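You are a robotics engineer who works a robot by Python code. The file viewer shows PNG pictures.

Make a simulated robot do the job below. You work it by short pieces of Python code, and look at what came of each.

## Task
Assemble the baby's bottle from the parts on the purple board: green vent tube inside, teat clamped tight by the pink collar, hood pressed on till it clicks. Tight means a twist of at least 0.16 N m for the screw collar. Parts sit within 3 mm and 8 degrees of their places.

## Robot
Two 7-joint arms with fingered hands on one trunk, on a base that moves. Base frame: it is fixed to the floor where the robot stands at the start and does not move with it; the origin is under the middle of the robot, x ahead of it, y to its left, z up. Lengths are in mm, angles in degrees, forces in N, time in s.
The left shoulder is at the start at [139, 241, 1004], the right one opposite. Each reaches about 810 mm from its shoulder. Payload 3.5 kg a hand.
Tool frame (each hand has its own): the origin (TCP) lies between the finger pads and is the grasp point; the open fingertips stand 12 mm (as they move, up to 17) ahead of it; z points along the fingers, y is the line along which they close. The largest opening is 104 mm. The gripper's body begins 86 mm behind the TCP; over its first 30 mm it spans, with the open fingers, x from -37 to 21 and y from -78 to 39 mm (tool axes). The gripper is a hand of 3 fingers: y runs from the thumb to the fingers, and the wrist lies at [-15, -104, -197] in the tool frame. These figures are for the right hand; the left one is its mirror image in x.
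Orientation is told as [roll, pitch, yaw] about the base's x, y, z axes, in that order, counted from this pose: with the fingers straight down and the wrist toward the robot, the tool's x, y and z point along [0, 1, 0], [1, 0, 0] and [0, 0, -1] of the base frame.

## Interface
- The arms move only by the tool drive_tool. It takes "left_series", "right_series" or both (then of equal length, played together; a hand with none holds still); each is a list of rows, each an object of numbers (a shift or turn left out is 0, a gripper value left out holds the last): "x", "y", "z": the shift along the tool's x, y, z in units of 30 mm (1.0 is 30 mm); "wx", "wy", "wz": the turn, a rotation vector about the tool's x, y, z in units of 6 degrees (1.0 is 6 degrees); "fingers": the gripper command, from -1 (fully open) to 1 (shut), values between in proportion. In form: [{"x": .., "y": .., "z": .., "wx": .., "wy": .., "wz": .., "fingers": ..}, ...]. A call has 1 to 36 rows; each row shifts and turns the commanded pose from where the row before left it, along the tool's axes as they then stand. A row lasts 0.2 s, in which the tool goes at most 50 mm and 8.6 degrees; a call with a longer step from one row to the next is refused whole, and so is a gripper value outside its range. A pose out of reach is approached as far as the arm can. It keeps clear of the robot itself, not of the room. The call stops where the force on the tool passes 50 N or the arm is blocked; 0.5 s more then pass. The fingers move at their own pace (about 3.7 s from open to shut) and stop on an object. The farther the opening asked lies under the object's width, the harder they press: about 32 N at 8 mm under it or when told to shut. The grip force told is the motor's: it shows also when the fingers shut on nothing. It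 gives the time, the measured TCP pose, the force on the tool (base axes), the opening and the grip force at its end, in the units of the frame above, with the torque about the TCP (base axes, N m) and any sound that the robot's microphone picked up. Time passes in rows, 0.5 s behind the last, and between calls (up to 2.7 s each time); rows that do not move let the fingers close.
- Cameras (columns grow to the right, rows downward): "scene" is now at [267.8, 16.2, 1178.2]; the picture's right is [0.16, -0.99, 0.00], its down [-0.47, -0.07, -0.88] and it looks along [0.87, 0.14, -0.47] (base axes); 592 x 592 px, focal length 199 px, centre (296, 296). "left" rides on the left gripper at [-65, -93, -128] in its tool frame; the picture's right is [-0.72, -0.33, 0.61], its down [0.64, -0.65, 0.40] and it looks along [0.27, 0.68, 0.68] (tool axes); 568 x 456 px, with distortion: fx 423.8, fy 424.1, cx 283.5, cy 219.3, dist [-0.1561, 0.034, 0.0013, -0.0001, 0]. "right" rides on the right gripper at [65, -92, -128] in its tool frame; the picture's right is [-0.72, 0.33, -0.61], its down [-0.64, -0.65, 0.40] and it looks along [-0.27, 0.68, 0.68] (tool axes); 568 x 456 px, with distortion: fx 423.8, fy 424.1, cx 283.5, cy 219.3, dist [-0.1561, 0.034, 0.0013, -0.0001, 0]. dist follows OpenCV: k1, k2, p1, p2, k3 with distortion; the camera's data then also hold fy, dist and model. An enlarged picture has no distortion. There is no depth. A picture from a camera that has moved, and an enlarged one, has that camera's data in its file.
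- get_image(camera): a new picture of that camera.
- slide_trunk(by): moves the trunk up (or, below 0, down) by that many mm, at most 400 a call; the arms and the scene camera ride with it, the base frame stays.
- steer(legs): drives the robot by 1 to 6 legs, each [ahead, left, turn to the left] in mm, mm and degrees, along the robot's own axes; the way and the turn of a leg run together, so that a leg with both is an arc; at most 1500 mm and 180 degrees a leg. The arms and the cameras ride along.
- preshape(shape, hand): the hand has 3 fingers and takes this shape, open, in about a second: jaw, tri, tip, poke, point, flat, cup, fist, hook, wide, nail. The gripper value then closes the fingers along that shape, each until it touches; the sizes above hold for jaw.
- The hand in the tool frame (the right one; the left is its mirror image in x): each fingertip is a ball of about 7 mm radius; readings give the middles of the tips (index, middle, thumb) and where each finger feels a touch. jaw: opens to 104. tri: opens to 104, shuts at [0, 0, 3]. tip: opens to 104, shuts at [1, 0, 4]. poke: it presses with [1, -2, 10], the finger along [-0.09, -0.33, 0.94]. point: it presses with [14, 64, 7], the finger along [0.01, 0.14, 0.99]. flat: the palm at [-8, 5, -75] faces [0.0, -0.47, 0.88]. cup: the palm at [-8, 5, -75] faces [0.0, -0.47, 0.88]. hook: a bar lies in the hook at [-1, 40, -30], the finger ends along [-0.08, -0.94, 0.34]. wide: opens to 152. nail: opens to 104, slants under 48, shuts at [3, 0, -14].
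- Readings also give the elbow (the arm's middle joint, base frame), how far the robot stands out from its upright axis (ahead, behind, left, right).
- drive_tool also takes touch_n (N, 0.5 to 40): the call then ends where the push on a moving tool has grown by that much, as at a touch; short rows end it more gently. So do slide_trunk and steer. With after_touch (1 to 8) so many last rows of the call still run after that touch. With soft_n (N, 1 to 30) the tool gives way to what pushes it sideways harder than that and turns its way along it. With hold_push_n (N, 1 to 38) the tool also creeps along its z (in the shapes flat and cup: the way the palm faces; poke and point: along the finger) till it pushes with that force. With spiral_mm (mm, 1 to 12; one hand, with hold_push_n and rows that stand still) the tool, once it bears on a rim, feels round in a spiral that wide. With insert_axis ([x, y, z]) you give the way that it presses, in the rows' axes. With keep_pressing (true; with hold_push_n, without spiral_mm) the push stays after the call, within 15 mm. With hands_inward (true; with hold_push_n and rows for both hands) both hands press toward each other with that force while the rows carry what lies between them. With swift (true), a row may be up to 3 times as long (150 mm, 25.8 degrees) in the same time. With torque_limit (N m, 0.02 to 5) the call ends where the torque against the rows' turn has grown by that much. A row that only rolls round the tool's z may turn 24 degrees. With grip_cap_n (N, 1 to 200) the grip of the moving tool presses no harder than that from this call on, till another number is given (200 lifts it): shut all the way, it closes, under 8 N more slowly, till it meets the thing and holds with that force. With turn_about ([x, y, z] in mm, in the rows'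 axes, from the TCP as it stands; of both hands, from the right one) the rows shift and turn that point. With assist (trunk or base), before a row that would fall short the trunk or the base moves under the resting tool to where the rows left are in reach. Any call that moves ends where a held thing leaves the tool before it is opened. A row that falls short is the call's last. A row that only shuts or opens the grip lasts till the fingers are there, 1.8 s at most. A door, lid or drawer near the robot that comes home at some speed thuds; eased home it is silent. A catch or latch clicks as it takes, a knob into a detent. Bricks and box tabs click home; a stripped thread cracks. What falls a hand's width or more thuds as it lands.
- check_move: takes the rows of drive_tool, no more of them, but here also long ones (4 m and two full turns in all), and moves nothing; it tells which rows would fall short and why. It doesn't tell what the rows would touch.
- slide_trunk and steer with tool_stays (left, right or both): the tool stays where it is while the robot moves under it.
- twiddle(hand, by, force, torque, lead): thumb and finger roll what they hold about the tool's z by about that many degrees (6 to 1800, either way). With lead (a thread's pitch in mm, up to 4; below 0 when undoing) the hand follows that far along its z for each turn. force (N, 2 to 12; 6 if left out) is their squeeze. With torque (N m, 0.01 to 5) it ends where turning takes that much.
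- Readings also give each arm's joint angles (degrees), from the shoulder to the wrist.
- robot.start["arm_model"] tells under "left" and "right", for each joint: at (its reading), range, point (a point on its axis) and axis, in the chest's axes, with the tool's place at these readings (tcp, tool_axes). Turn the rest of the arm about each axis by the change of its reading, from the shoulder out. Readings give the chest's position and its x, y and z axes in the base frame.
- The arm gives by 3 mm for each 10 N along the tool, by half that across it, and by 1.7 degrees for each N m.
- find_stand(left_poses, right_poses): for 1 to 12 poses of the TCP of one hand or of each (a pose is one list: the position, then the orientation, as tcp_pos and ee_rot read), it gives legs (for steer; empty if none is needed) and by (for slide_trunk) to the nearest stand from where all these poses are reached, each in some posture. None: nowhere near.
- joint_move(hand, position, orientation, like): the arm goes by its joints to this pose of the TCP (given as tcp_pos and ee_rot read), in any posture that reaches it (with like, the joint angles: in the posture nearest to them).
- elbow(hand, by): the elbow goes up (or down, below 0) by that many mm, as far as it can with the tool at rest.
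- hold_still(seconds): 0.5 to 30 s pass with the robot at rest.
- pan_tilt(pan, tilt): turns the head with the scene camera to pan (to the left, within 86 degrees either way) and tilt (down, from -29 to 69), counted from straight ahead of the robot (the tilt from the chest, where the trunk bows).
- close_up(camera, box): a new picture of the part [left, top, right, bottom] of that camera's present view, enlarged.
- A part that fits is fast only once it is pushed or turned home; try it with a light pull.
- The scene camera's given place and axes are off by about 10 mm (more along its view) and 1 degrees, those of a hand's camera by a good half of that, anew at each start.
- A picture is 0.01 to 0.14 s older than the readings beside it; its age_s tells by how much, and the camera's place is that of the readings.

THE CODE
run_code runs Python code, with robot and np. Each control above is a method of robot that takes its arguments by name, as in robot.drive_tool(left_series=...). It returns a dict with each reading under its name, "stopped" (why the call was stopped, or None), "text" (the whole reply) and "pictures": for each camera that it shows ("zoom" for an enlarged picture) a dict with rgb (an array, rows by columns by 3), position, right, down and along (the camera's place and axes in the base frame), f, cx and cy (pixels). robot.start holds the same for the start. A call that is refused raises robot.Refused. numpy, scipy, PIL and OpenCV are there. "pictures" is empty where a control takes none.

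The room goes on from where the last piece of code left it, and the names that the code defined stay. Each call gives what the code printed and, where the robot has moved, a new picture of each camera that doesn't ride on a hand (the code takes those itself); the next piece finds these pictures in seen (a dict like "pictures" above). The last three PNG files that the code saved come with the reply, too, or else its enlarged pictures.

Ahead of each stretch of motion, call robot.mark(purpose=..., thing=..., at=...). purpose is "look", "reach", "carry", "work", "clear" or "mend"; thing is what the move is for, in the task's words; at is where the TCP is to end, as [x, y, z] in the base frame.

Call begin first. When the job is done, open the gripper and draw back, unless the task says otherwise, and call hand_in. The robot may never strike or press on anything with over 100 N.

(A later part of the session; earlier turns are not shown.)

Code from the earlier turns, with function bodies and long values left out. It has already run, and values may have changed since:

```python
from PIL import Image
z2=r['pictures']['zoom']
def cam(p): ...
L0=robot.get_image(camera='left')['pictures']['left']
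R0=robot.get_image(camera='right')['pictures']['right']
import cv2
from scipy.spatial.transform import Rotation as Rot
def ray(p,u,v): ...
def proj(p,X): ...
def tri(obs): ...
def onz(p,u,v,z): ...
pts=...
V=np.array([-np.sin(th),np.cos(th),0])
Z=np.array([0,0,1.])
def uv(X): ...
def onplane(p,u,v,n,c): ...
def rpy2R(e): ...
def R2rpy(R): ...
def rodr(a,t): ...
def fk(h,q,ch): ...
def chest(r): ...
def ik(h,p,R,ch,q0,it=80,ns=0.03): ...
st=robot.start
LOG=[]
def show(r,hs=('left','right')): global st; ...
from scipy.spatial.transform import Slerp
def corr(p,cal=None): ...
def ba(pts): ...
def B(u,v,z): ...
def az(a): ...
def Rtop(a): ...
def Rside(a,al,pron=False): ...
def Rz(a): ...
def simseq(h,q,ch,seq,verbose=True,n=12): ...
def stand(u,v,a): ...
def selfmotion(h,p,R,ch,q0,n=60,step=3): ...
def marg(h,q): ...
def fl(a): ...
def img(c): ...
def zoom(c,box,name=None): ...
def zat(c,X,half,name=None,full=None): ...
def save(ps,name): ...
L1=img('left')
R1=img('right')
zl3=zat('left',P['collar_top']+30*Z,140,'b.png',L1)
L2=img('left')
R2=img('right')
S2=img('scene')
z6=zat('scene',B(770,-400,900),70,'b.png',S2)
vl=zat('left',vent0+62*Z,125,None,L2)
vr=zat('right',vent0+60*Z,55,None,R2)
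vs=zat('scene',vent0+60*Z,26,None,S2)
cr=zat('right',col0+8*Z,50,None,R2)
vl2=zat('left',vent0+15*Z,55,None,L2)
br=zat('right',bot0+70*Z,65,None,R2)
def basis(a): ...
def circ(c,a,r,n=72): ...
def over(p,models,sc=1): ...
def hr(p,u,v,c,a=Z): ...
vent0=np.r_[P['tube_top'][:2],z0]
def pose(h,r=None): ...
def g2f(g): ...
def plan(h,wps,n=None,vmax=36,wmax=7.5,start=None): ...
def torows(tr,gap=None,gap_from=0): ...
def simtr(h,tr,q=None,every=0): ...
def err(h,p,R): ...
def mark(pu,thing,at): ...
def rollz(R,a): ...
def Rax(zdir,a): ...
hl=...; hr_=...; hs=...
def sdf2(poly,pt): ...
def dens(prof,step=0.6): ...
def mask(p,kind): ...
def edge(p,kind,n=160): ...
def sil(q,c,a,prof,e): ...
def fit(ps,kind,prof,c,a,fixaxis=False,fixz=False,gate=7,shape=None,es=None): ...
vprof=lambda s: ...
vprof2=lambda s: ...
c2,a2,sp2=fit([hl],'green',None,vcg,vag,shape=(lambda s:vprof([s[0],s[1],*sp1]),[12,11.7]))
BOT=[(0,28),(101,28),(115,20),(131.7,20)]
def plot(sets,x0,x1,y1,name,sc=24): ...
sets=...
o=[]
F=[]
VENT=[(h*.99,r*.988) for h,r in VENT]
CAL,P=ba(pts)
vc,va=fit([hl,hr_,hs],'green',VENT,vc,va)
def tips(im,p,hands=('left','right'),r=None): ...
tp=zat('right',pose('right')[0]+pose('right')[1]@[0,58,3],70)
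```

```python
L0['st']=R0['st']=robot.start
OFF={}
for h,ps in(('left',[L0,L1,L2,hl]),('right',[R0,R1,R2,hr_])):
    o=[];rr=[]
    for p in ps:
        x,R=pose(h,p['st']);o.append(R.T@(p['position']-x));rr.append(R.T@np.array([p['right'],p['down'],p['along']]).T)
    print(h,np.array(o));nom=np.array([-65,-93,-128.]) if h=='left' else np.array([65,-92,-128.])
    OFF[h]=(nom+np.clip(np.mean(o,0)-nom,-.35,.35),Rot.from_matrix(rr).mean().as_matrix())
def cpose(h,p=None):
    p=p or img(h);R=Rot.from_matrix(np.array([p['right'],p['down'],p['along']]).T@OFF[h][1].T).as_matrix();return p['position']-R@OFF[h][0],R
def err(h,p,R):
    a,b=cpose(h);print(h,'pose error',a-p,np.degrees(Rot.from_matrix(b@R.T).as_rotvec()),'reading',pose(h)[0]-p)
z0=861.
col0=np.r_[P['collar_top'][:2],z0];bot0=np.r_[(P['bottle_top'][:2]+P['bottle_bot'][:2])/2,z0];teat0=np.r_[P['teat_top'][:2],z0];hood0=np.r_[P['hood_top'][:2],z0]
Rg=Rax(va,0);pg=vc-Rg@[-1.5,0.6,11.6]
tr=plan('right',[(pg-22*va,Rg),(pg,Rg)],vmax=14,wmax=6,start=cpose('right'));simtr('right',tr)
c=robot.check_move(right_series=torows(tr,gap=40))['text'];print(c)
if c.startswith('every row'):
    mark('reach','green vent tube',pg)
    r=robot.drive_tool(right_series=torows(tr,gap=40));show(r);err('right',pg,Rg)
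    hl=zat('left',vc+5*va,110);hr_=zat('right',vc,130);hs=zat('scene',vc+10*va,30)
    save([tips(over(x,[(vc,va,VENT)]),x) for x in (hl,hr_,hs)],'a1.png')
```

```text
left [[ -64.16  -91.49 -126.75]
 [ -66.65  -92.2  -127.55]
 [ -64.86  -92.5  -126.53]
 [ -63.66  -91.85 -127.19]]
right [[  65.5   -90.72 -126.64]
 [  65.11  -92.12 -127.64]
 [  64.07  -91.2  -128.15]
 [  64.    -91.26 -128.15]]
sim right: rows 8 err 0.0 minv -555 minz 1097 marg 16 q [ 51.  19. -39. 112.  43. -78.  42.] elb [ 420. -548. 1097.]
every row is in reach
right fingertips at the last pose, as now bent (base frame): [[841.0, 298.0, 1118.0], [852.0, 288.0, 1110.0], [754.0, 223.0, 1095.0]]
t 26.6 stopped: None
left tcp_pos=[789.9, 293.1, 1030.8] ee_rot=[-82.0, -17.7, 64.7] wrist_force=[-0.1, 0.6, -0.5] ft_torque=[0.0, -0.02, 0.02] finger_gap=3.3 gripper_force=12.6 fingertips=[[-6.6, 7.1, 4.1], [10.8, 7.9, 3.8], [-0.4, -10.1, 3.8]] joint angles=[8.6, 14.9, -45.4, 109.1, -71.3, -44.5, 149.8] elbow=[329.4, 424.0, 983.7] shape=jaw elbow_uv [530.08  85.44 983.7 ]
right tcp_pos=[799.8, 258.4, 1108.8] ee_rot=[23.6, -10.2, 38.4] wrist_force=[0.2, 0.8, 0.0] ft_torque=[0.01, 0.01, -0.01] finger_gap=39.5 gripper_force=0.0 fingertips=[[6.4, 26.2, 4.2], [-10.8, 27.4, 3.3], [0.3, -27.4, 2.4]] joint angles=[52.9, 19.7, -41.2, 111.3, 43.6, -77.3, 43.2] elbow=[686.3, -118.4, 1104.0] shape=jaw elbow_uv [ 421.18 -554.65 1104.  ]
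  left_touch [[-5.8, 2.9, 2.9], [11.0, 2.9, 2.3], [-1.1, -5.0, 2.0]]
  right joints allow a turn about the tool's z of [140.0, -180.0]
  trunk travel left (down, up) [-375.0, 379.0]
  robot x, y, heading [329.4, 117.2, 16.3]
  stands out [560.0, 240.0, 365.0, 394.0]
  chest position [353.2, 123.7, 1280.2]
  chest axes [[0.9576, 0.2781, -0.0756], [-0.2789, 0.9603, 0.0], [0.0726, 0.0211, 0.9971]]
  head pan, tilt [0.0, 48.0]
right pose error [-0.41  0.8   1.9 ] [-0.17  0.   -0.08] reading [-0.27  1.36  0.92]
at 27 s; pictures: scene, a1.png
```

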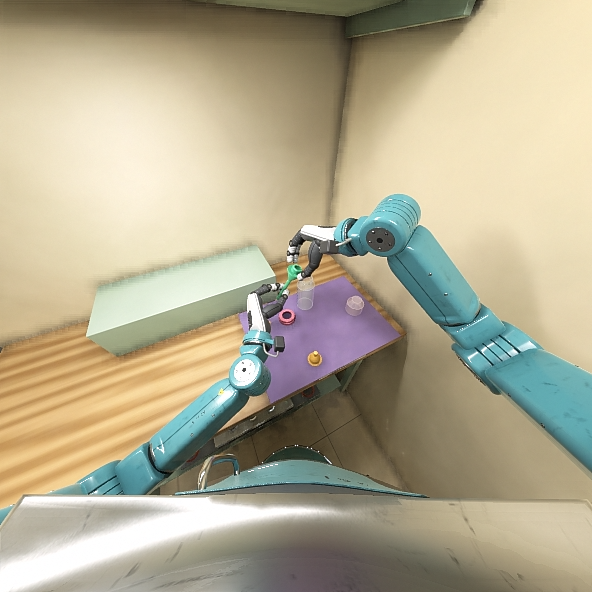

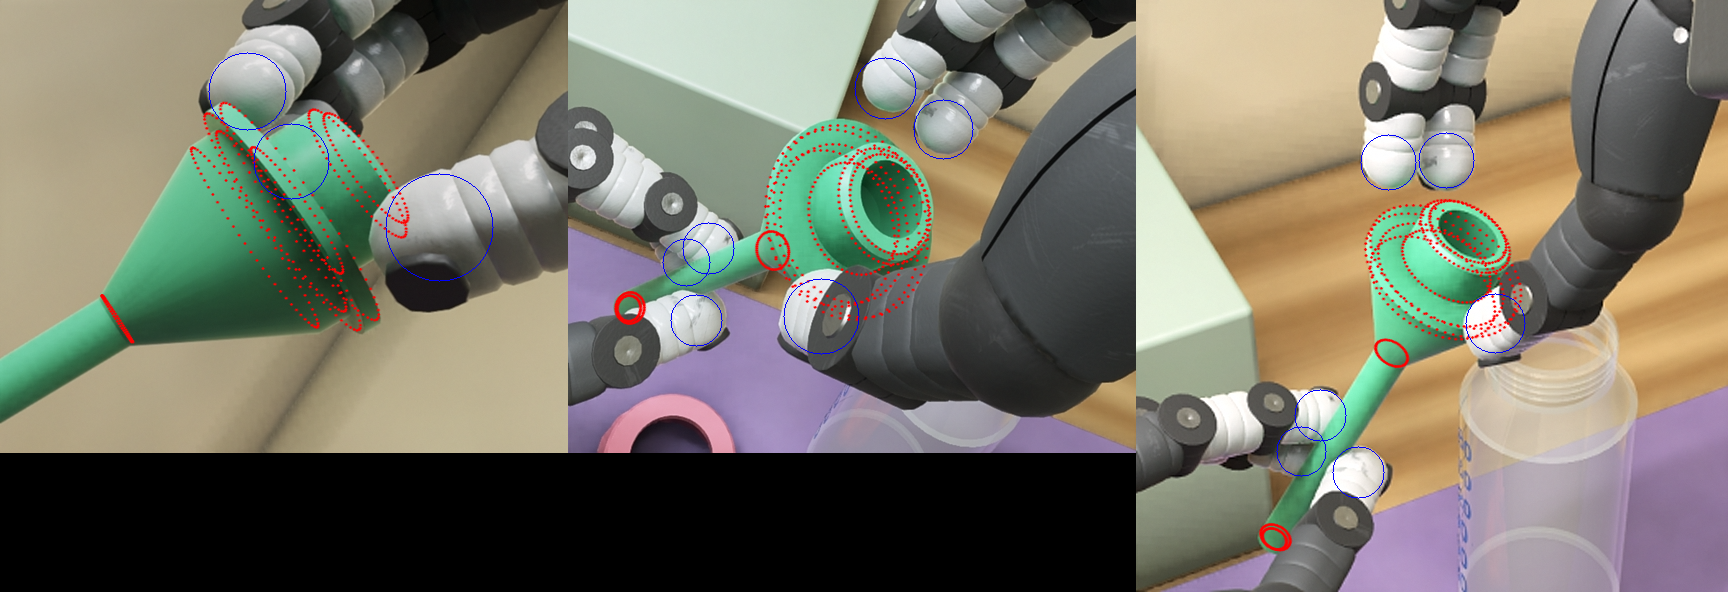

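```python
OFF['left']=(np.array([-64.9,-92.3,-127.3]),OFF['left'][1]);OFF['right']=(np.array([64.8,-91.7,-127.6]),OFF['right'][1])
vc,va=fit([hl,hr_,hs],'green',VENT,vc,va,gate=3)
for x,R in (cpose('right'),pose('right'),fk('right',st['right_joint angles'],chest(st))[:2]): print(R.T@(vc-x),R.T@va*57.3)
for x,R in (cpose('left'),pose('left'),fk('left',st['left_joint angles'],chest(st))[:2]):
    c=R.T@(vc-x);a=R.T@va;print('stem at x=0 in left',c-a*c[0]/a[0])
```

```text
fit [ 763.41 -354.73 1096.66] [ 11.1   22.48 -51.52] n [(149, 179), (97, 197), (132, 169)] rms [0.2, 0.61, 0.23] []
[-3.13  0.13 13.2 ] [ 0.44 -0.01 57.3 ]
[-3.17 -0.09 12.06] [ 0.39 -0.01 57.3 ]
[-2.05 -1.16 11.85] [ 0.49 -0.11 57.3 ]
stem at x=0 in left [ 0.   -0.68  0.94]
stem at x=0 in left [ 0.   -0.56  1.43]
stem at x=0 in left [ 0.   -1.34  0.01]
at 27 s; pictures: none, as the robot has not moved
```

```python
mark('reach','green vent tube',pg)
r=robot.drive_tool(right_series=[{'x':-0.7/30,'y':-0.6/30,'z':1.1/30,'fingers':g2f(32)},{'fingers':1.0},{}],grip_cap_n=12);show(r)
hl=zat('left',vc+15*va,130);hr_=zat('right',vc,130);hs=zat('scene',vc+30*va,33)
vc,va=fit([hl,hr_,hs],'green',VENT,vc,va,gate=4)
x,R=cpose('right');print(R.T@(vc-x),R.T@va*57.3)
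save([over(x,[(vc,va,VENT)]) for x in (hl,hr_,hs)],'a2.png')
```

```text
t 28.6 stopped: None
left tcp_pos=[789.9, 293.0, 1030.9] ee_rot=[-82.1, -17.7, 64.6] wrist_force=[-0.6, -1.1, -1.1] ft_torque=[-0.02, -0.03, -0.01] finger_gap=3.1 gripper_force=12.1 fingertips=[[-6.6, 7.1, 4.1], [10.8, 7.9, 3.8], [1.0, -10.1, 2.6]] joint angles=[8.6, 14.9, -45.4, 109.1, -71.2, -44.5, 149.8] elbow=[329.4, 424.0, 983.7] shape=jaw elbow_uv [530.08  85.44 983.7 ]
right tcp_pos=[801.1, 257.7, 1107.3] ee_rot=[23.6, -10.4, 38.3] wrist_force=[1.2, 0.4, 0.0] ft_torque=[0.07, -0.01, -0.02] finger_gap=23.0 gripper_force=8.4 fingertips=[[5.8, 16.9, 5.1], [-10.9, 19.5, 4.0], [0.3, -19.7, 2.7]] joint angles=[52.6, 19.9, -41.2, 111.4, 43.5, -77.0, 43.1] elbow=[686.8, -116.6, 1101.8] shape=jaw elbow_uv [ 422.77 -553.67 1101.8 ]
  left_mean force [-0.47, -0.2, -0.35]
  left_touch [[-5.3, 2.6, 3.0], [11.1, 2.8, 2.2], [0.5, -5.1, 1.6]]
  right_mean force [0.23, 0.47, 0.02]
  right_touch [[1.4, 17.5, 11.2], [-6.8, 16.3, 11.2], [-1.4, -16.4, 7.0]]
  right joints allow a turn about the tool's z of [140.0, -180.0]
  trunk travel left (down, up) [-375.0, 379.0]
  robot x, y, heading [329.4, 117.2, 16.3]
  stands out [556.0, 240.0, 365.0, 395.0]
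  chest position [353.2, 123.7, 1280.2]
  chest axes [[0.9576, 0.2781, -0.0756], [-0.2789, 0.9603, 0.0], [0.0726, 0.0211, 0.9971]]
  head pan, tilt [0.0, 48.0]
fit [ 763.06 -355.51 1096.08] [ 11.31  22.91 -51.29] n [(139, 176), (100, 162), (133, 192)] rms [0.21, 0.43, 0.34] []
[-2.08  0.07 11.47] [ 0.8   0.11 57.29]
at 29 s; pictures: scene, a2.png
```

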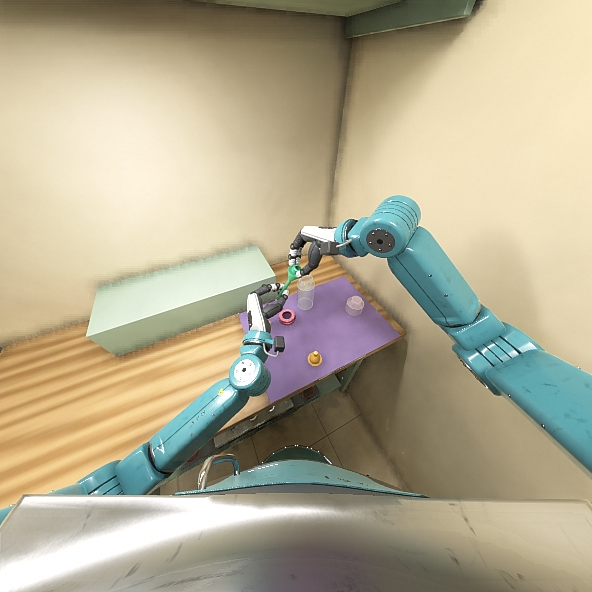

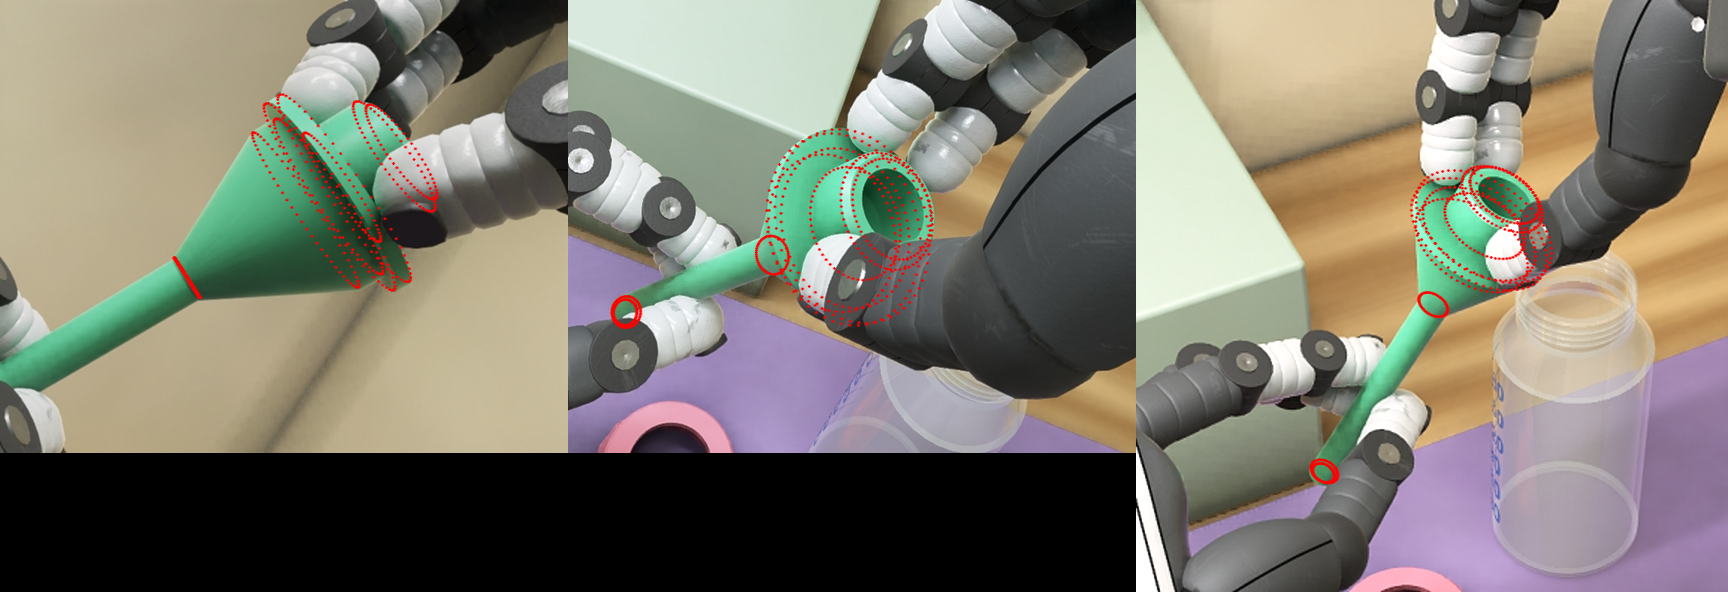

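```python
def brief(r,hs=('right',)):
    global st
    st=r;LOG.append({k:v for k,v in r.items() if k!='pictures'})
    print('t',r['clock'],'stopped:',r['stopped'])
    for h in hs:
        print(' ',h,'uvz',uv(r[h+'_tcp_pos']),'rot',r[h+'_ee_rot'],'F',r[h+'_wrist_force'],'T',r[h+'_ft_torque'],'gap',r[h+'_finger_gap'],'grip',r[h+'_gripper_force'],'tips',r[h+'_fingertips'],'q',r[h+'_joint angles'],'elb',np.round(uv(r[h+'_elbow'])))
    known=('tcp_pos','ee_rot','wrist_force','ft_torque','finger_gap','gripper_force','fingertips','joint angles','elbow','shape')
    for k,v in r.items():
        if k not in('text','pictures','clock','stopped','trunk travel left (down, up)','robot x, y, heading','stands out','chest position','chest axes','head pan, tilt') and not any(k==h+'_'+n for h in('left','right') for n in known): print('  ',k,v)
r=robot.hold_still(seconds=0.5);brief(r,('left','right'))
```

```text
t 29.1 stopped: None
  left uvz [ 777.52 -324.28 1030.8 ] rot [-82.0, -17.7, 64.7] F [0.1, -0.2, -0.7] T [0.01, 0.03, 0.02] gap 3.1 grip 12.0 tips [[-6.6, 7.1, 4.1], [10.8, 7.9, 3.8], [0.4, -10.3, 1.9]] q [8.5, 14.9, -45.4, 109.1, -71.3, -44.5, 149.8] elb [530.  85. 984.]
  right uvz [ 761.64 -358.02 1107.3 ] rot [23.6, -10.4, 38.3] F [0.2, 0.4, 0.5] T [0.02, -0.06, -0.02] gap 23.1 grip 7.9 tips [[5.9, 16.8, 4.3], [-11.5, 20.1, 4.1], [1.3, -19.8, 1.5]] q [52.6, 19.9, -41.2, 111.4, 43.5, -77.0, 43.1] elb [ 423. -554. 1102.]
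   left_mean force [0.05, -0.1, -0.43]
   left_touch [[-5.8, 2.1, 3.7], [10.9, 3.5, 1.0], [0.5, -5.1, 2.1]]
   right_mean force [0.6, 0.42, 0.34]
   right_touch [[2.1, 18.7, 12.0], [-7.0, 18.7, 11.4], [-1.4, -16.9, 6.5]]
at 29 s; pictures: scene
```

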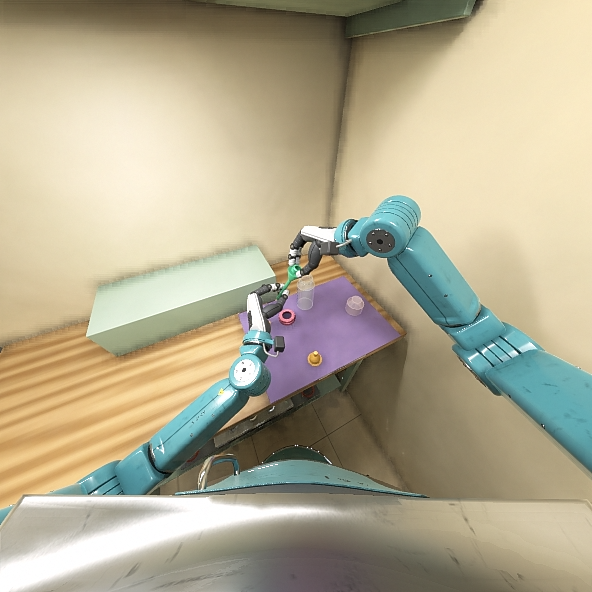

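```python
mark('reach','green vent tube',pg)
r=robot.drive_tool(right_series=[{'z':-1.2/30,'wx':-3/6},{},{}],grip_cap_n=12);brief(r,('left','right'))
hl=zat('left',vc+15*va,130);hr_=zat('right',vc,130);hs=zat('scene',vc+30*va,33)
vc,va=fit([hl,hr_,hs],'green',VENT,vc,va,gate=4)
x,R=cpose('right');print(R.T@(vc-x),R.T@va*57.3)
save([hl,hr_,hs],'a3.png')
```

```text
t 30.2 stopped: None
  left uvz [ 777.8  -324.41 1031.  ] rot [-82.0, -17.7, 64.7] F [1.5, 0.5, 1.5] T [-0.03, 0.07, 0.0] gap 3.1 grip 11.9 tips [[-6.6, 7.1, 4.1], [10.8, 7.9, 3.8], [-0.4, -10.2, 2.4]] q [8.6, 14.9, -45.4, 109.1, -71.2, -44.5, 149.7] elb [530.  85. 984.]
  right uvz [ 761.56 -357.53 1108.4 ] rot [23.8, -13.1, 37.1] F [-1.2, 0.5, -1.5] T [-0.06, 0.03, 0.02] gap 20.4 grip 8.9 tips [[5.5, 14.8, 4.5], [-11.3, 17.0, 3.3], [0.0, -17.1, 2.9]] q [50.8, 20.5, -41.1, 113.9, 40.3, -75.3, 44.4] elb [ 411. -556. 1096.]
   left_mean force [0.83, 0.19, 0.32]
   left_touch [[-5.2, 3.4, 2.5], [10.7, 2.3, 1.1], [-1.3, -5.2, 2.2]]
   right_mean force [-0.62, 0.05, -0.91]
   right_touch [[2.9, 11.7, 2.4], [-9.4, 11.0, 3.1], [-0.8, -16.0, 9.5]]
   right joints allow a turn about the tool's z of [130.0, -190.0]
fit [ 764.95 -355.82 1096.78] [ 10.49  22.82 -51.5 ] n [(136, 174), (74, 166), (130, 195)] rms [0.2, 0.49, 0.3] []
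[-2.64  1.54 13.83] [ 0.82 -3.8  57.17]
at 30 s; pictures: scene, a3.png
```

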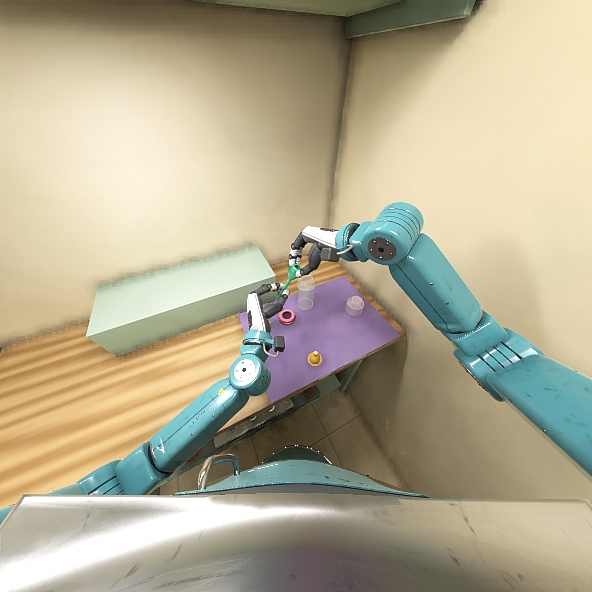

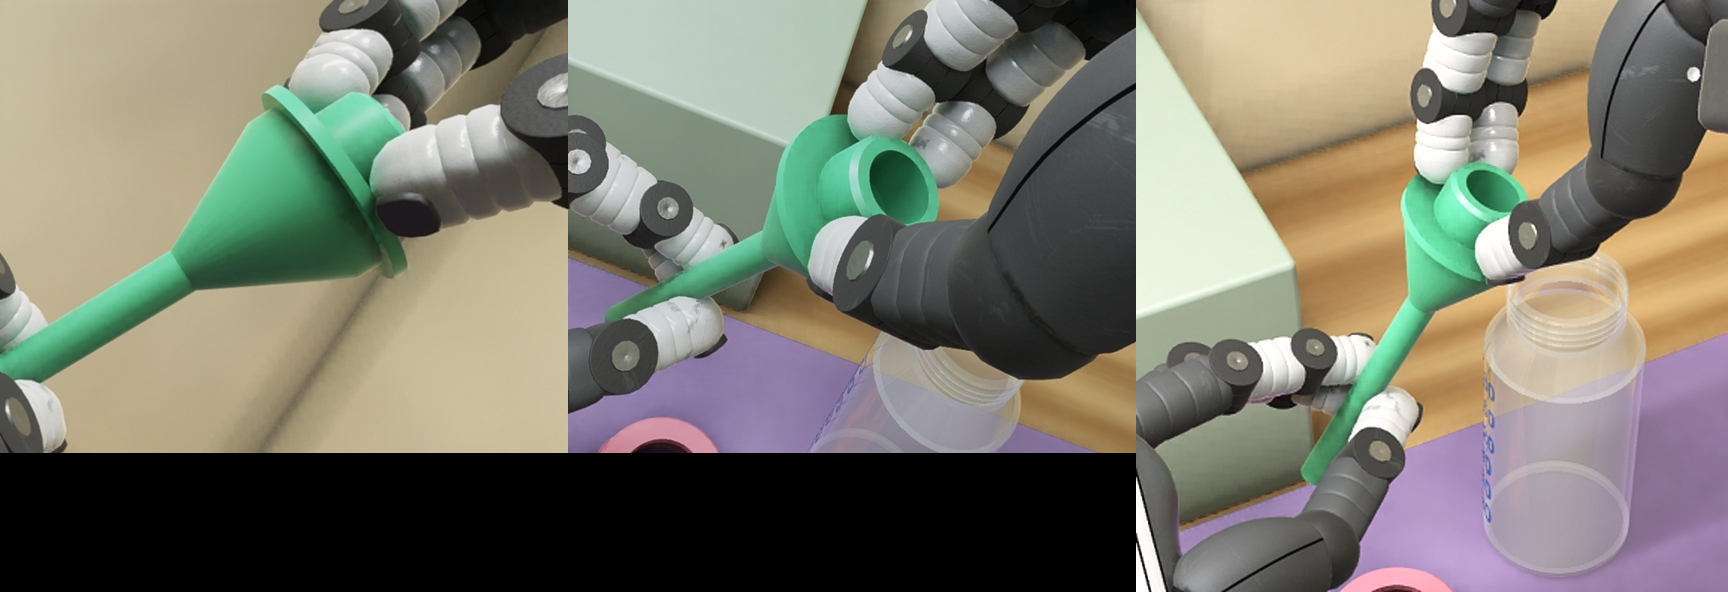

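```python
mark('clear','green vent tube',pose('left')[0])
r=robot.drive_tool(left_series=[{'fingers':g2f(24)}]);brief(r,('left','right'))
hl=zat('left',vc+35*va,170);hr_=zat('right',vc+25*va,140);hs=zat('scene',vc+45*va,33)
vc,va=fit([hl,hr_,hs],'green',VENT,vc,va,gate=6)
x,R=cpose('right');print(R.T@(vc-x),R.T@va*57.3)
save([over(x,[(vc,va,VENT)]) for x in (hl,hr_,hs)],'a4.png')
```

```text
t 31.6 stopped: None
  left uvz [ 777.59 -324.35 1030.8 ] rot [-82.0, -17.7, 64.7] F [-0.4, 0.8, 0.1] T [-0.02, 0.02, -0.02] gap 23.6 grip 0.0 tips [[-5.5, 18.9, 4.3], [11.4, 18.9, 4.0], [0.2, -20.2, 3.6]] q [8.6, 14.9, -45.4, 109.1, -71.3, -44.5, 149.8] elb [530.  85. 984.]
  right uvz [ 761.84 -357.66 1108.7 ] rot [23.8, -13.2, 37.1] F [-0.3, 0.3, 0.2] T [0.01, 0.02, -0.01] gap 17.5 grip 12.2 tips [[6.1, 14.6, 2.8], [-10.6, 16.0, 3.3], [0.0, -17.1, 2.9]] q [50.8, 20.5, -41.1, 113.9, 40.3, -75.2, 44.4] elb [ 411. -556. 1096.]
   left_mean force [0.28, -0.03, 0.3]
   right_mean force [-0.21, 0.03, -0.27]
   right_touch [[3.9, 10.1, 4.2], [-9.4, 10.8, 2.9], [-3.0, -16.5, 8.9]]
   left joints allow a turn about the tool's z of [310.0, -70.0]
fit [ 764.82 -356.3  1097.35] [ 12.84  22.81 -50.97] n [(154, 189), (80, 186), (146, 191)] rms [0.18, 0.55, 0.29] []
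[-2.84  1.2  13.4 ] [ 1.02 -1.52 57.27]
at 32 s; pictures: scene, a4.png
```

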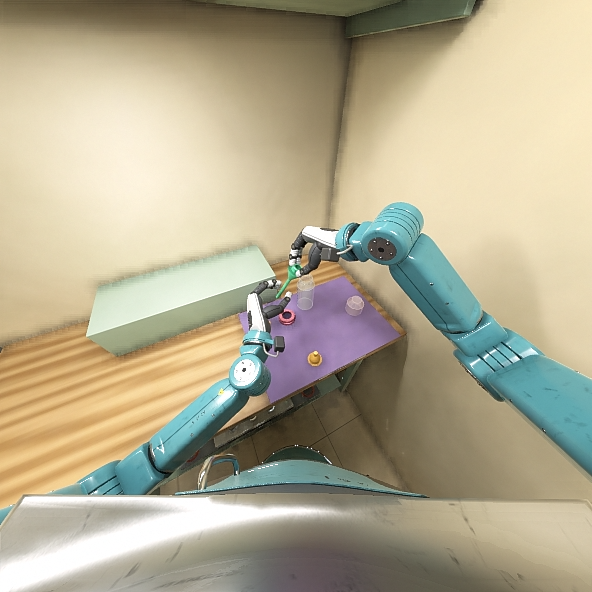

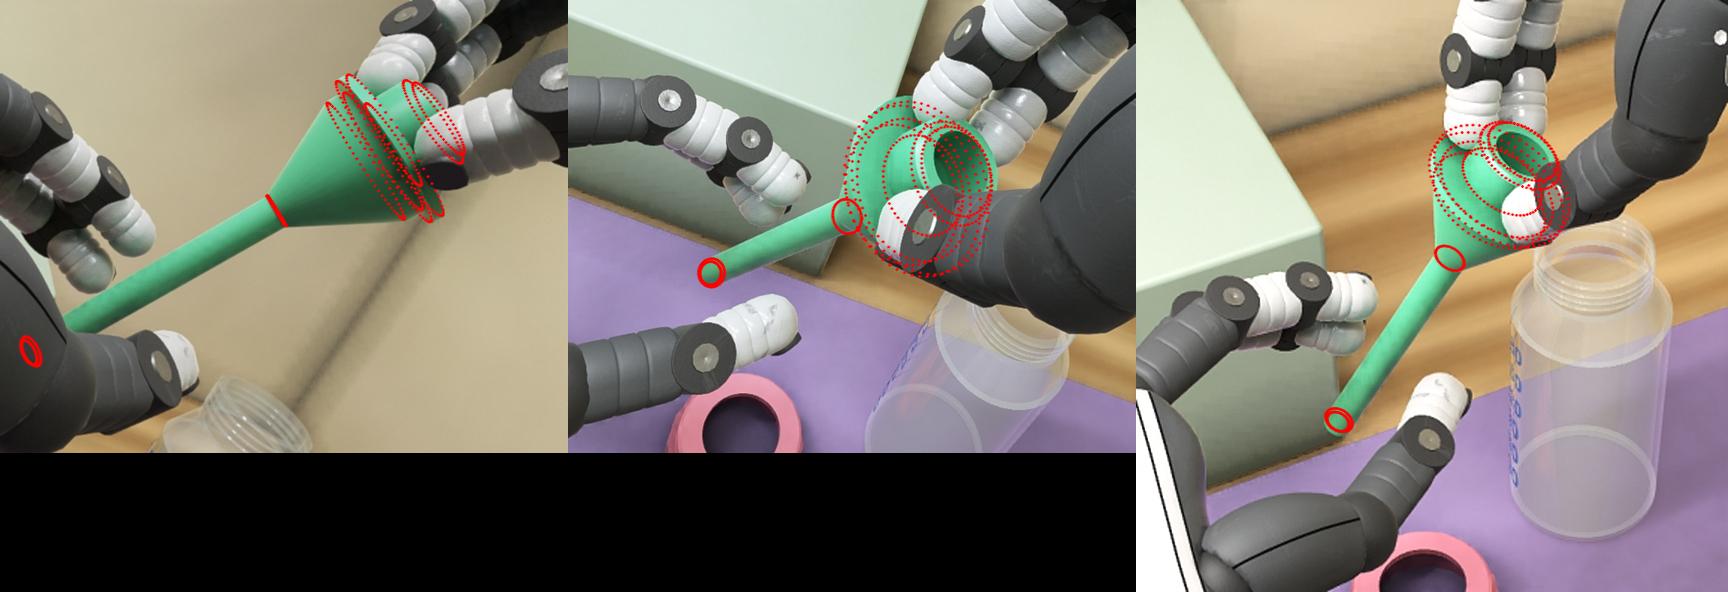

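```python
xr,Rr=cpose('right');vinR=(Rr.T@(vc-xr),Rr.T@va)
def upright(R,a_tool,target=-Z):
    a=R@a_tool;ax=np.cross(a,target);s=np.linalg.norm(ax)
    return (rodr(ax/s,np.arctan2(s,a@target)) if s>1e-9 else np.eye(3))@R
def both(trl,trr):
    n=max(len(trl),len(trr));return trl+[trl[-1]]*(n-len(trl)),trr+[trr[-1]]*(n-len(trr))
rim=np.r_[bot0[:2],P['bottle_top'][2]]
Ri=upright(Rtop(0),vinR[1]);tcpat=lambda c:c-Ri@vinR[0]
pab=tcpat(rim+(112.6+16)*Z);pin=tcpat(rim+27*Z)
mid=xr+0.6*(pab-xr)+14*Z;Rmid=Slerp([0,1],Rot.from_matrix([Rr,Ri]))(0.65).as_matrix()
trr=plan('right',[(mid,Rmid),(pab,Ri),(pab-25*Z,Ri),(pin,Ri)],vmax=15,wmax=4,start=(xr,Rr));simtr('right',trr)
pwait=B(765,-245,988);Rwait=Rside(-78,18)
xl,Rl=cpose('left')
trl=plan('left',[(xl-25*Rl[:,2],Rl),(pwait,Rwait)],vmax=16,wmax=5,start=(xl,Rl));simtr('left',trl)
print(np.round([uv(p+R@(vinR[0]+112.6*vinR[1])) for p,R in trr]))
trl,trr=both(trl,trr)
c=robot.check_move(left_series=torows(trl,gap=40),right_series=torows(trr))['text'];print(c)
```

```text
sim right: rows 16 err 0.0 minv -556 minz 1096 marg 28 q [ 65.  13. -55.  84.  37. -77.  27.] elb [ 470. -536. 1144.]
sim left: rows 9 err 0.0 minv -178 minz 984 marg 18 q [  3.  36. -41. 125. -35. -44. 141.] elb [ 554.  192. 1022.]
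[[ 790. -311.  997.]
 [ 791. -317. 1000.]
 [ 794. -327. 1005.]
 [ 799. -341. 1010.]
 [ 803. -356. 1013.]
 [ 808. -372. 1015.]
 [ 815. -389. 1014.]
 [ 824. -408. 1011.]
 [ 827. -422. 1009.]
 [ 827. -423.  997.]
 [ 827. -423.  981.]
 [ 827. -423.  966.]
 [ 827. -423.  952.]
 [ 827. -423.  938.]
 [ 827. -423.  923.]
 [ 827. -423.  913.]
 [ 827. -423.  907.]]
every row is in reach
left fingertips at the last pose, as now bent (base frame): [[743.0, 354.0, 993.0], [738.0, 357.0, 977.0], [718.0, 324.0, 988.0]]
right fingertips at the last pose, as now bent (base frame): [[895.0, 272.0, 1027.0], [908.0, 261.0, 1028.0], [877.0, 246.0, 1027.0]]
at 32 s; pictures: scene
```

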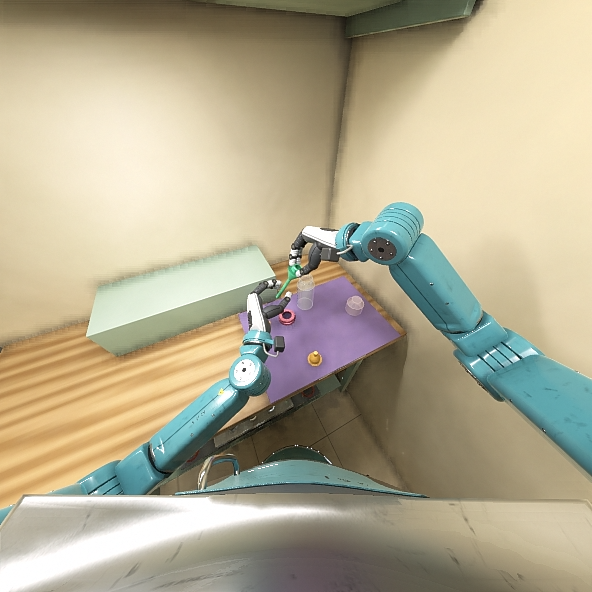

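```python
pab=tcpat(rim+(112.6+24)*Z);mid=xr+0.6*(pab-xr)+16*Z
trr=plan('right',[(mid,Rmid),(pab,Ri),(pab-25*Z,Ri),(pin,Ri)],vmax=14,wmax=4,start=(xr,Rr))
trl,trr=both(trl,trr)
mark('carry','green vent tube',tcpat(rim+3*Z))
r=robot.drive_tool(left_series=torows(trl,gap=40),right_series=torows(trr));brief(r,('left','right'));err('right',pin,Ri)
x,R=cpose('right');vc=x+R@vinR[0];va=R@vinR[1]
hl=zat('left',rim+10*Z,70);hr_=zat('right',rim+10*Z,130);hs=zat('scene',rim-20*Z,28)
vc,va=fit([hl,hr_,hs],'green',VENT,vc,va,gate=4)
print(R.T@(vc-x),R.T@va*57.3,uv(rim))
save([over(x,[(vc,va,VENT),(bot0,Z,BOT)]) for x in (hl,hr_,hs)],'a5.png');save([hl,hr_,hs],'b5.png')
```

```text
t 35.4 stopped: None
  left uvz [ 765.86 -245.87  989.4 ] rot [-71.9, -0.2, 55.4] F [0.0, 1.1, 0.5] T [0.0, -0.02, -0.02] gap 38.5 grip 0.0 tips [[-6.0, 26.6, 3.7], [11.1, 26.7, 3.9], [0.3, -26.6, 4.0]] q [2.5, 35.0, -41.0, 125.2, -35.2, -44.5, 140.8] elb [ 553.  190. 1021.]
  right uvz [ 826.2  -419.73 1030.  ] rot [-0.9, -1.5, 43.1] F [0.1, 0.3, -0.4] T [-0.01, -0.03, 0.04] gap 18.0 grip 12.3 tips [[6.1, 14.6, 2.8], [-10.6, 16.0, 3.3], [1.0, -16.6, 3.5]] q [63.6, 12.8, -53.8, 83.5, 36.9, -76.5, 25.7] elb [ 469. -535. 1140.]
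   right_touch [[3.6, 11.5, 3.8], [-8.5, 10.9, 2.9], [-3.5, -16.8, 8.7]]
   left joints allow a turn about the tool's z of [30.0, -120.0]
   right joints allow a turn about the tool's z of [100.0, -70.0]
right pose error [-0.77 -1.1  -1.51] [0.05 0.27 0.3 ] reading [ 0.47  0.11 -2.93]
fit [ 828.59 -422.84 1017.52] [ -0.22   0.39 -57.3 ] n [(86, 169), (98, 190), (74, 184)] rms [0.23, 0.31, 0.42] []
[-2.9   3.78 14.03] [ 1.19 -1.57 57.27] [ 827.33 -422.56  992.62]
at 35 s; pictures: scene, a5.png, b5.png
```

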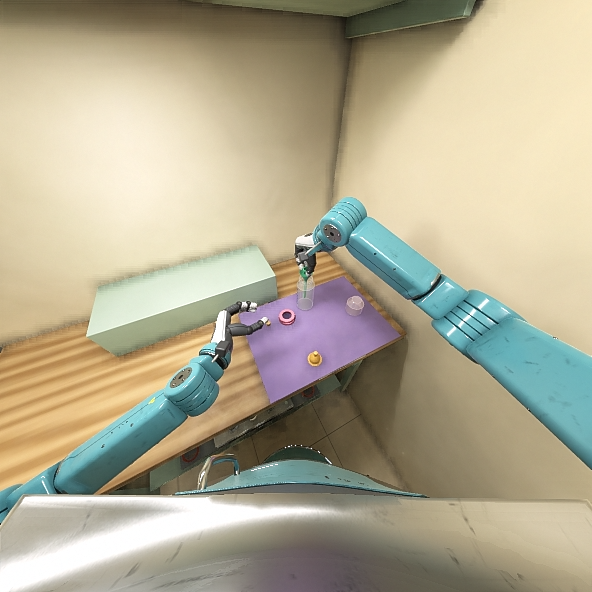

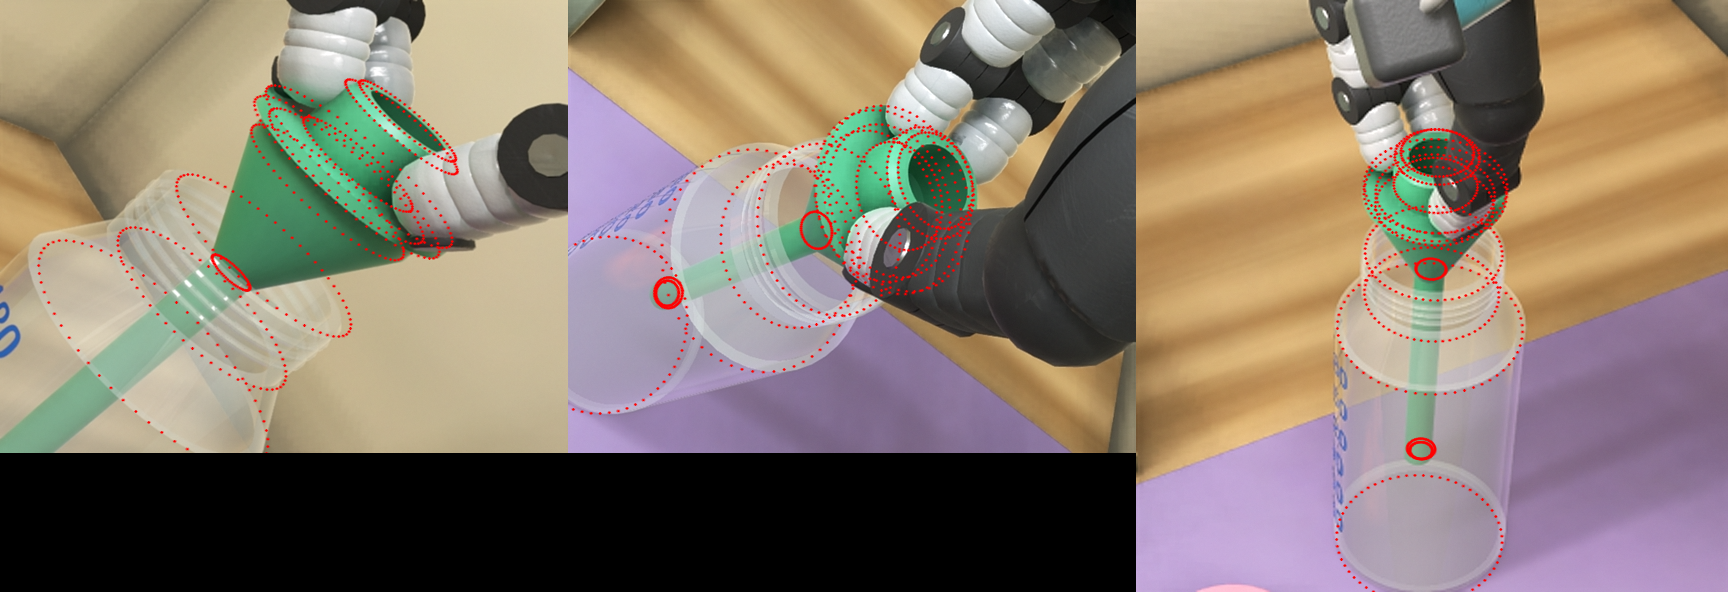

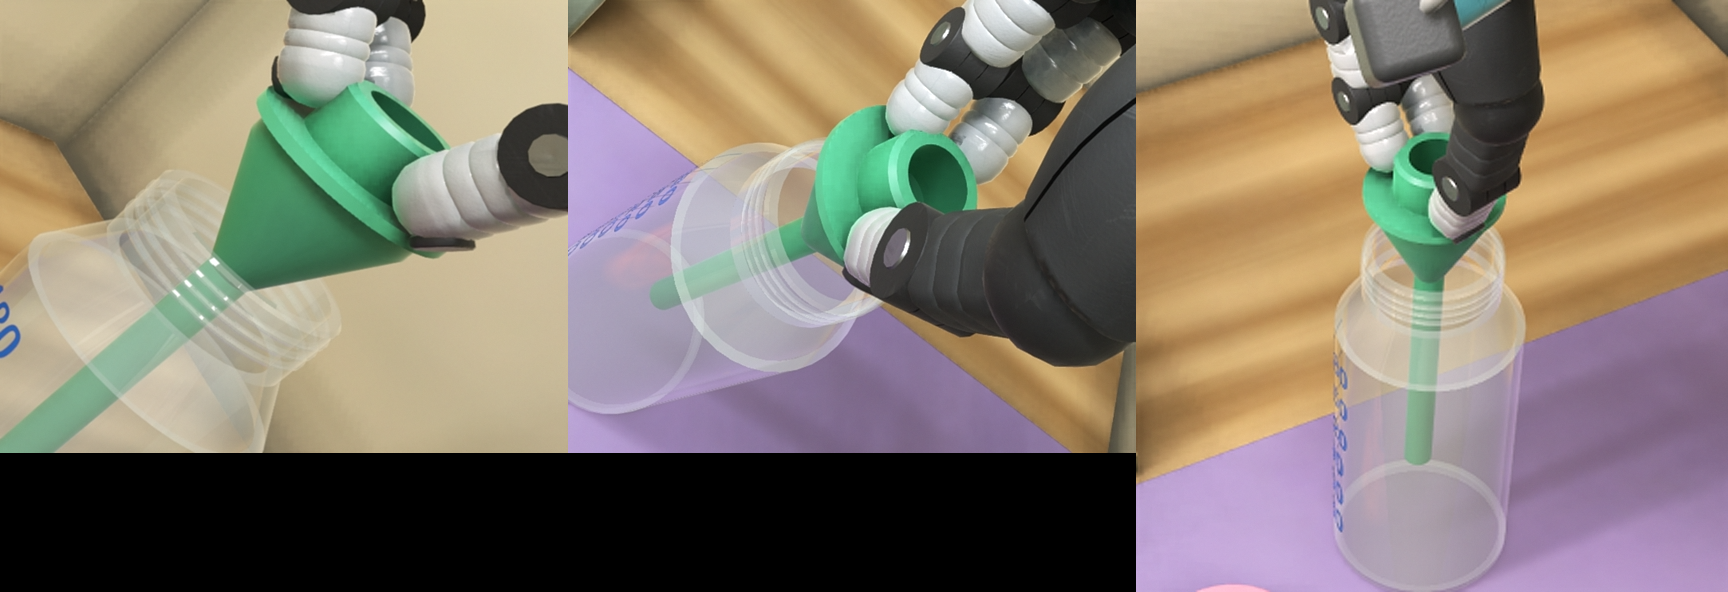

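```python
def down_rows(h,steps,lat=np.zeros(3),nlat=2):
    R=pose(h)[1];rows=[]
    for i,s in enumerate(steps):
        d=R.T@(-s*Z+(lat/nlat if i<nlat else 0))/30;rows.append(dict(zip('xyz',fl(d))))
    return rows
mark('carry','green vent tube',tcpat(rim+3*Z))
r=robot.drive_tool(right_series=down_rows('right',[4,5,4,3,2.5,2,1.2,1,0.8],lat=-0.2*V),touch_n=2.0);brief(r)
x,R=cpose('right');vc=vc-22*Z
hl=zat('left',rim+0*Z,60);hr_=zat('right',rim+5*Z,120);hs=zat('scene',rim-20*Z,28)
vc,va=fit([hl,hr_,hs],'green',VENT,vc,va,gate=4)
print(R.T@(vc-x),R.T@va*57.3,uv(x))
save([hl,hr_,hs],'b6.png')
```

```text
t 37.5 stopped: None
  right uvz [ 825.24 -418.56 1006.9 ] rot [-0.9, -1.5, 43.1] F [0.3, 0.2, 0.7] T [-0.03, 0.0, 0.01] gap 17.8 grip 11.4 tips [[6.1, 14.6, 2.8], [-11.5, 15.7, 3.8], [1.0, -16.6, 3.5]] q [61.4, 12.8, -54.6, 82.5, 35.4, -73.8, 25.5] elb [ 463. -530. 1133.]
   right_touch [[3.2, 10.2, 3.5], [-8.4, 12.0, 5.9], [-1.5, -16.8, 9.0]]
   right joints allow a turn about the tool's z of [100.0, -70.0]
fit [ 828.69 -422.08  993.62] [  3.12  -2.93 -57.14] n [(44, 166), (90, 182), (65, 193)] rms [0.38, 0.36, 0.36] []
[-3.35  3.48 13.2 ] [-2.13  1.6  57.24] [ 824.84 -418.56 1006.68]
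at 38 s; pictures: scene, b6.png
```

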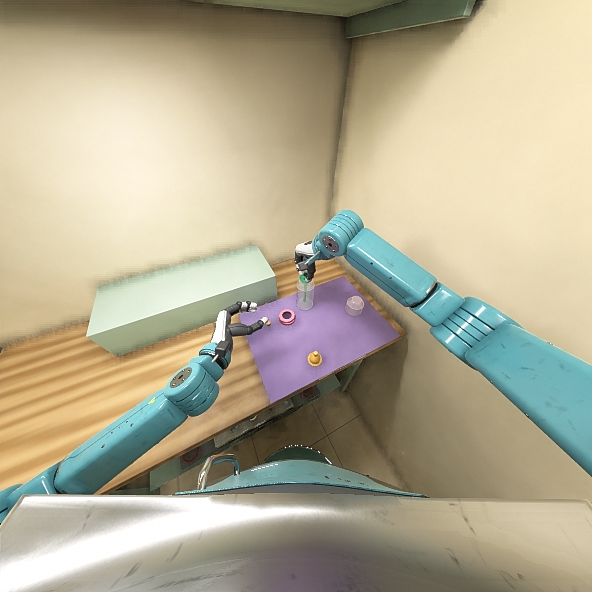

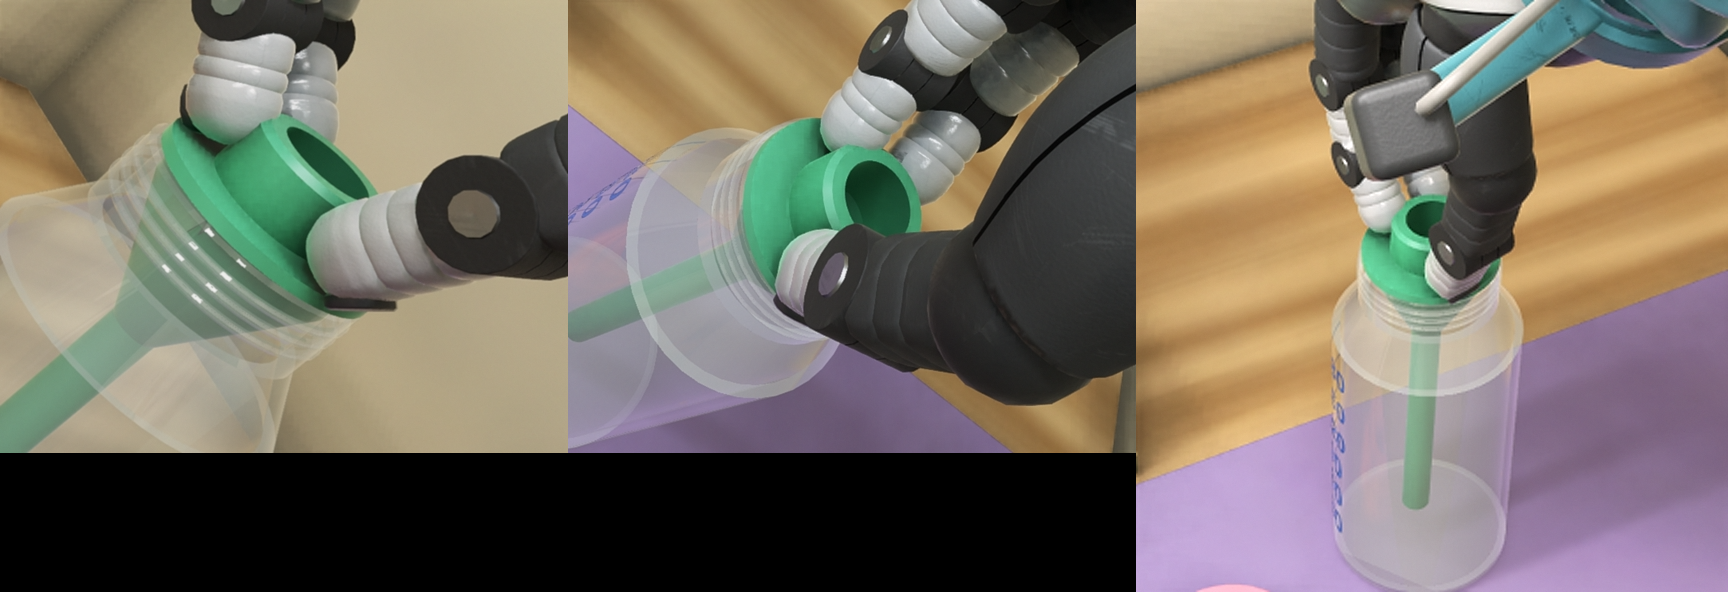

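```python
ts=zat('scene',teat0+20*Z,16)
def edge(p,kind,n=160,near=None,rad=None):
    m=mask(p,kind)
    if near is not None:
        q=corr(p);c=proj(q,near)[0];rp=rad*q['f']/((near-q['position'])@q['along']);mm=np.zeros_like(m);cv2.circle(mm,(int(c[0]),int(c[1])),int(rp),1,-1);m=m*mm
    cs=cv2.findContours(m,cv2.RETR_EXTERNAL,cv2.CHAIN_APPROX_NONE)[0];H,W=m.shape
    e=np.vstack([c[:,0] for c in cs if cv2.contourArea(c)>150]).astype(float)
    e=e[(e[:,0]>2)&(e[:,0]<W-3)&(e[:,1]>2)&(e[:,1]<H-3)];return e[::max(1,len(e)//n)]
sets=[np.array([hr(p,u,v,teat0) for u,v in edge(p,'yellow',900,teat0+18*Z,33)]) for p in (zl3,z2,ts)]
plot(sets,-8,50,24,'a7.png')
im=cv2.resize(zl3['rgb'][250:380,340:490],None,fx=4.5,fy=4.5,interpolation=cv2.INTER_CUBIC);im2=cv2.resize(z2['rgb'][420:560,400:530],None,fx=4.2,fy=4.2,interpolation=cv2.INTER_CUBIC)
save([im,im2,ts],'b7.png')
```

```text
at 38 s; pictures: a7.png, b7.png
```

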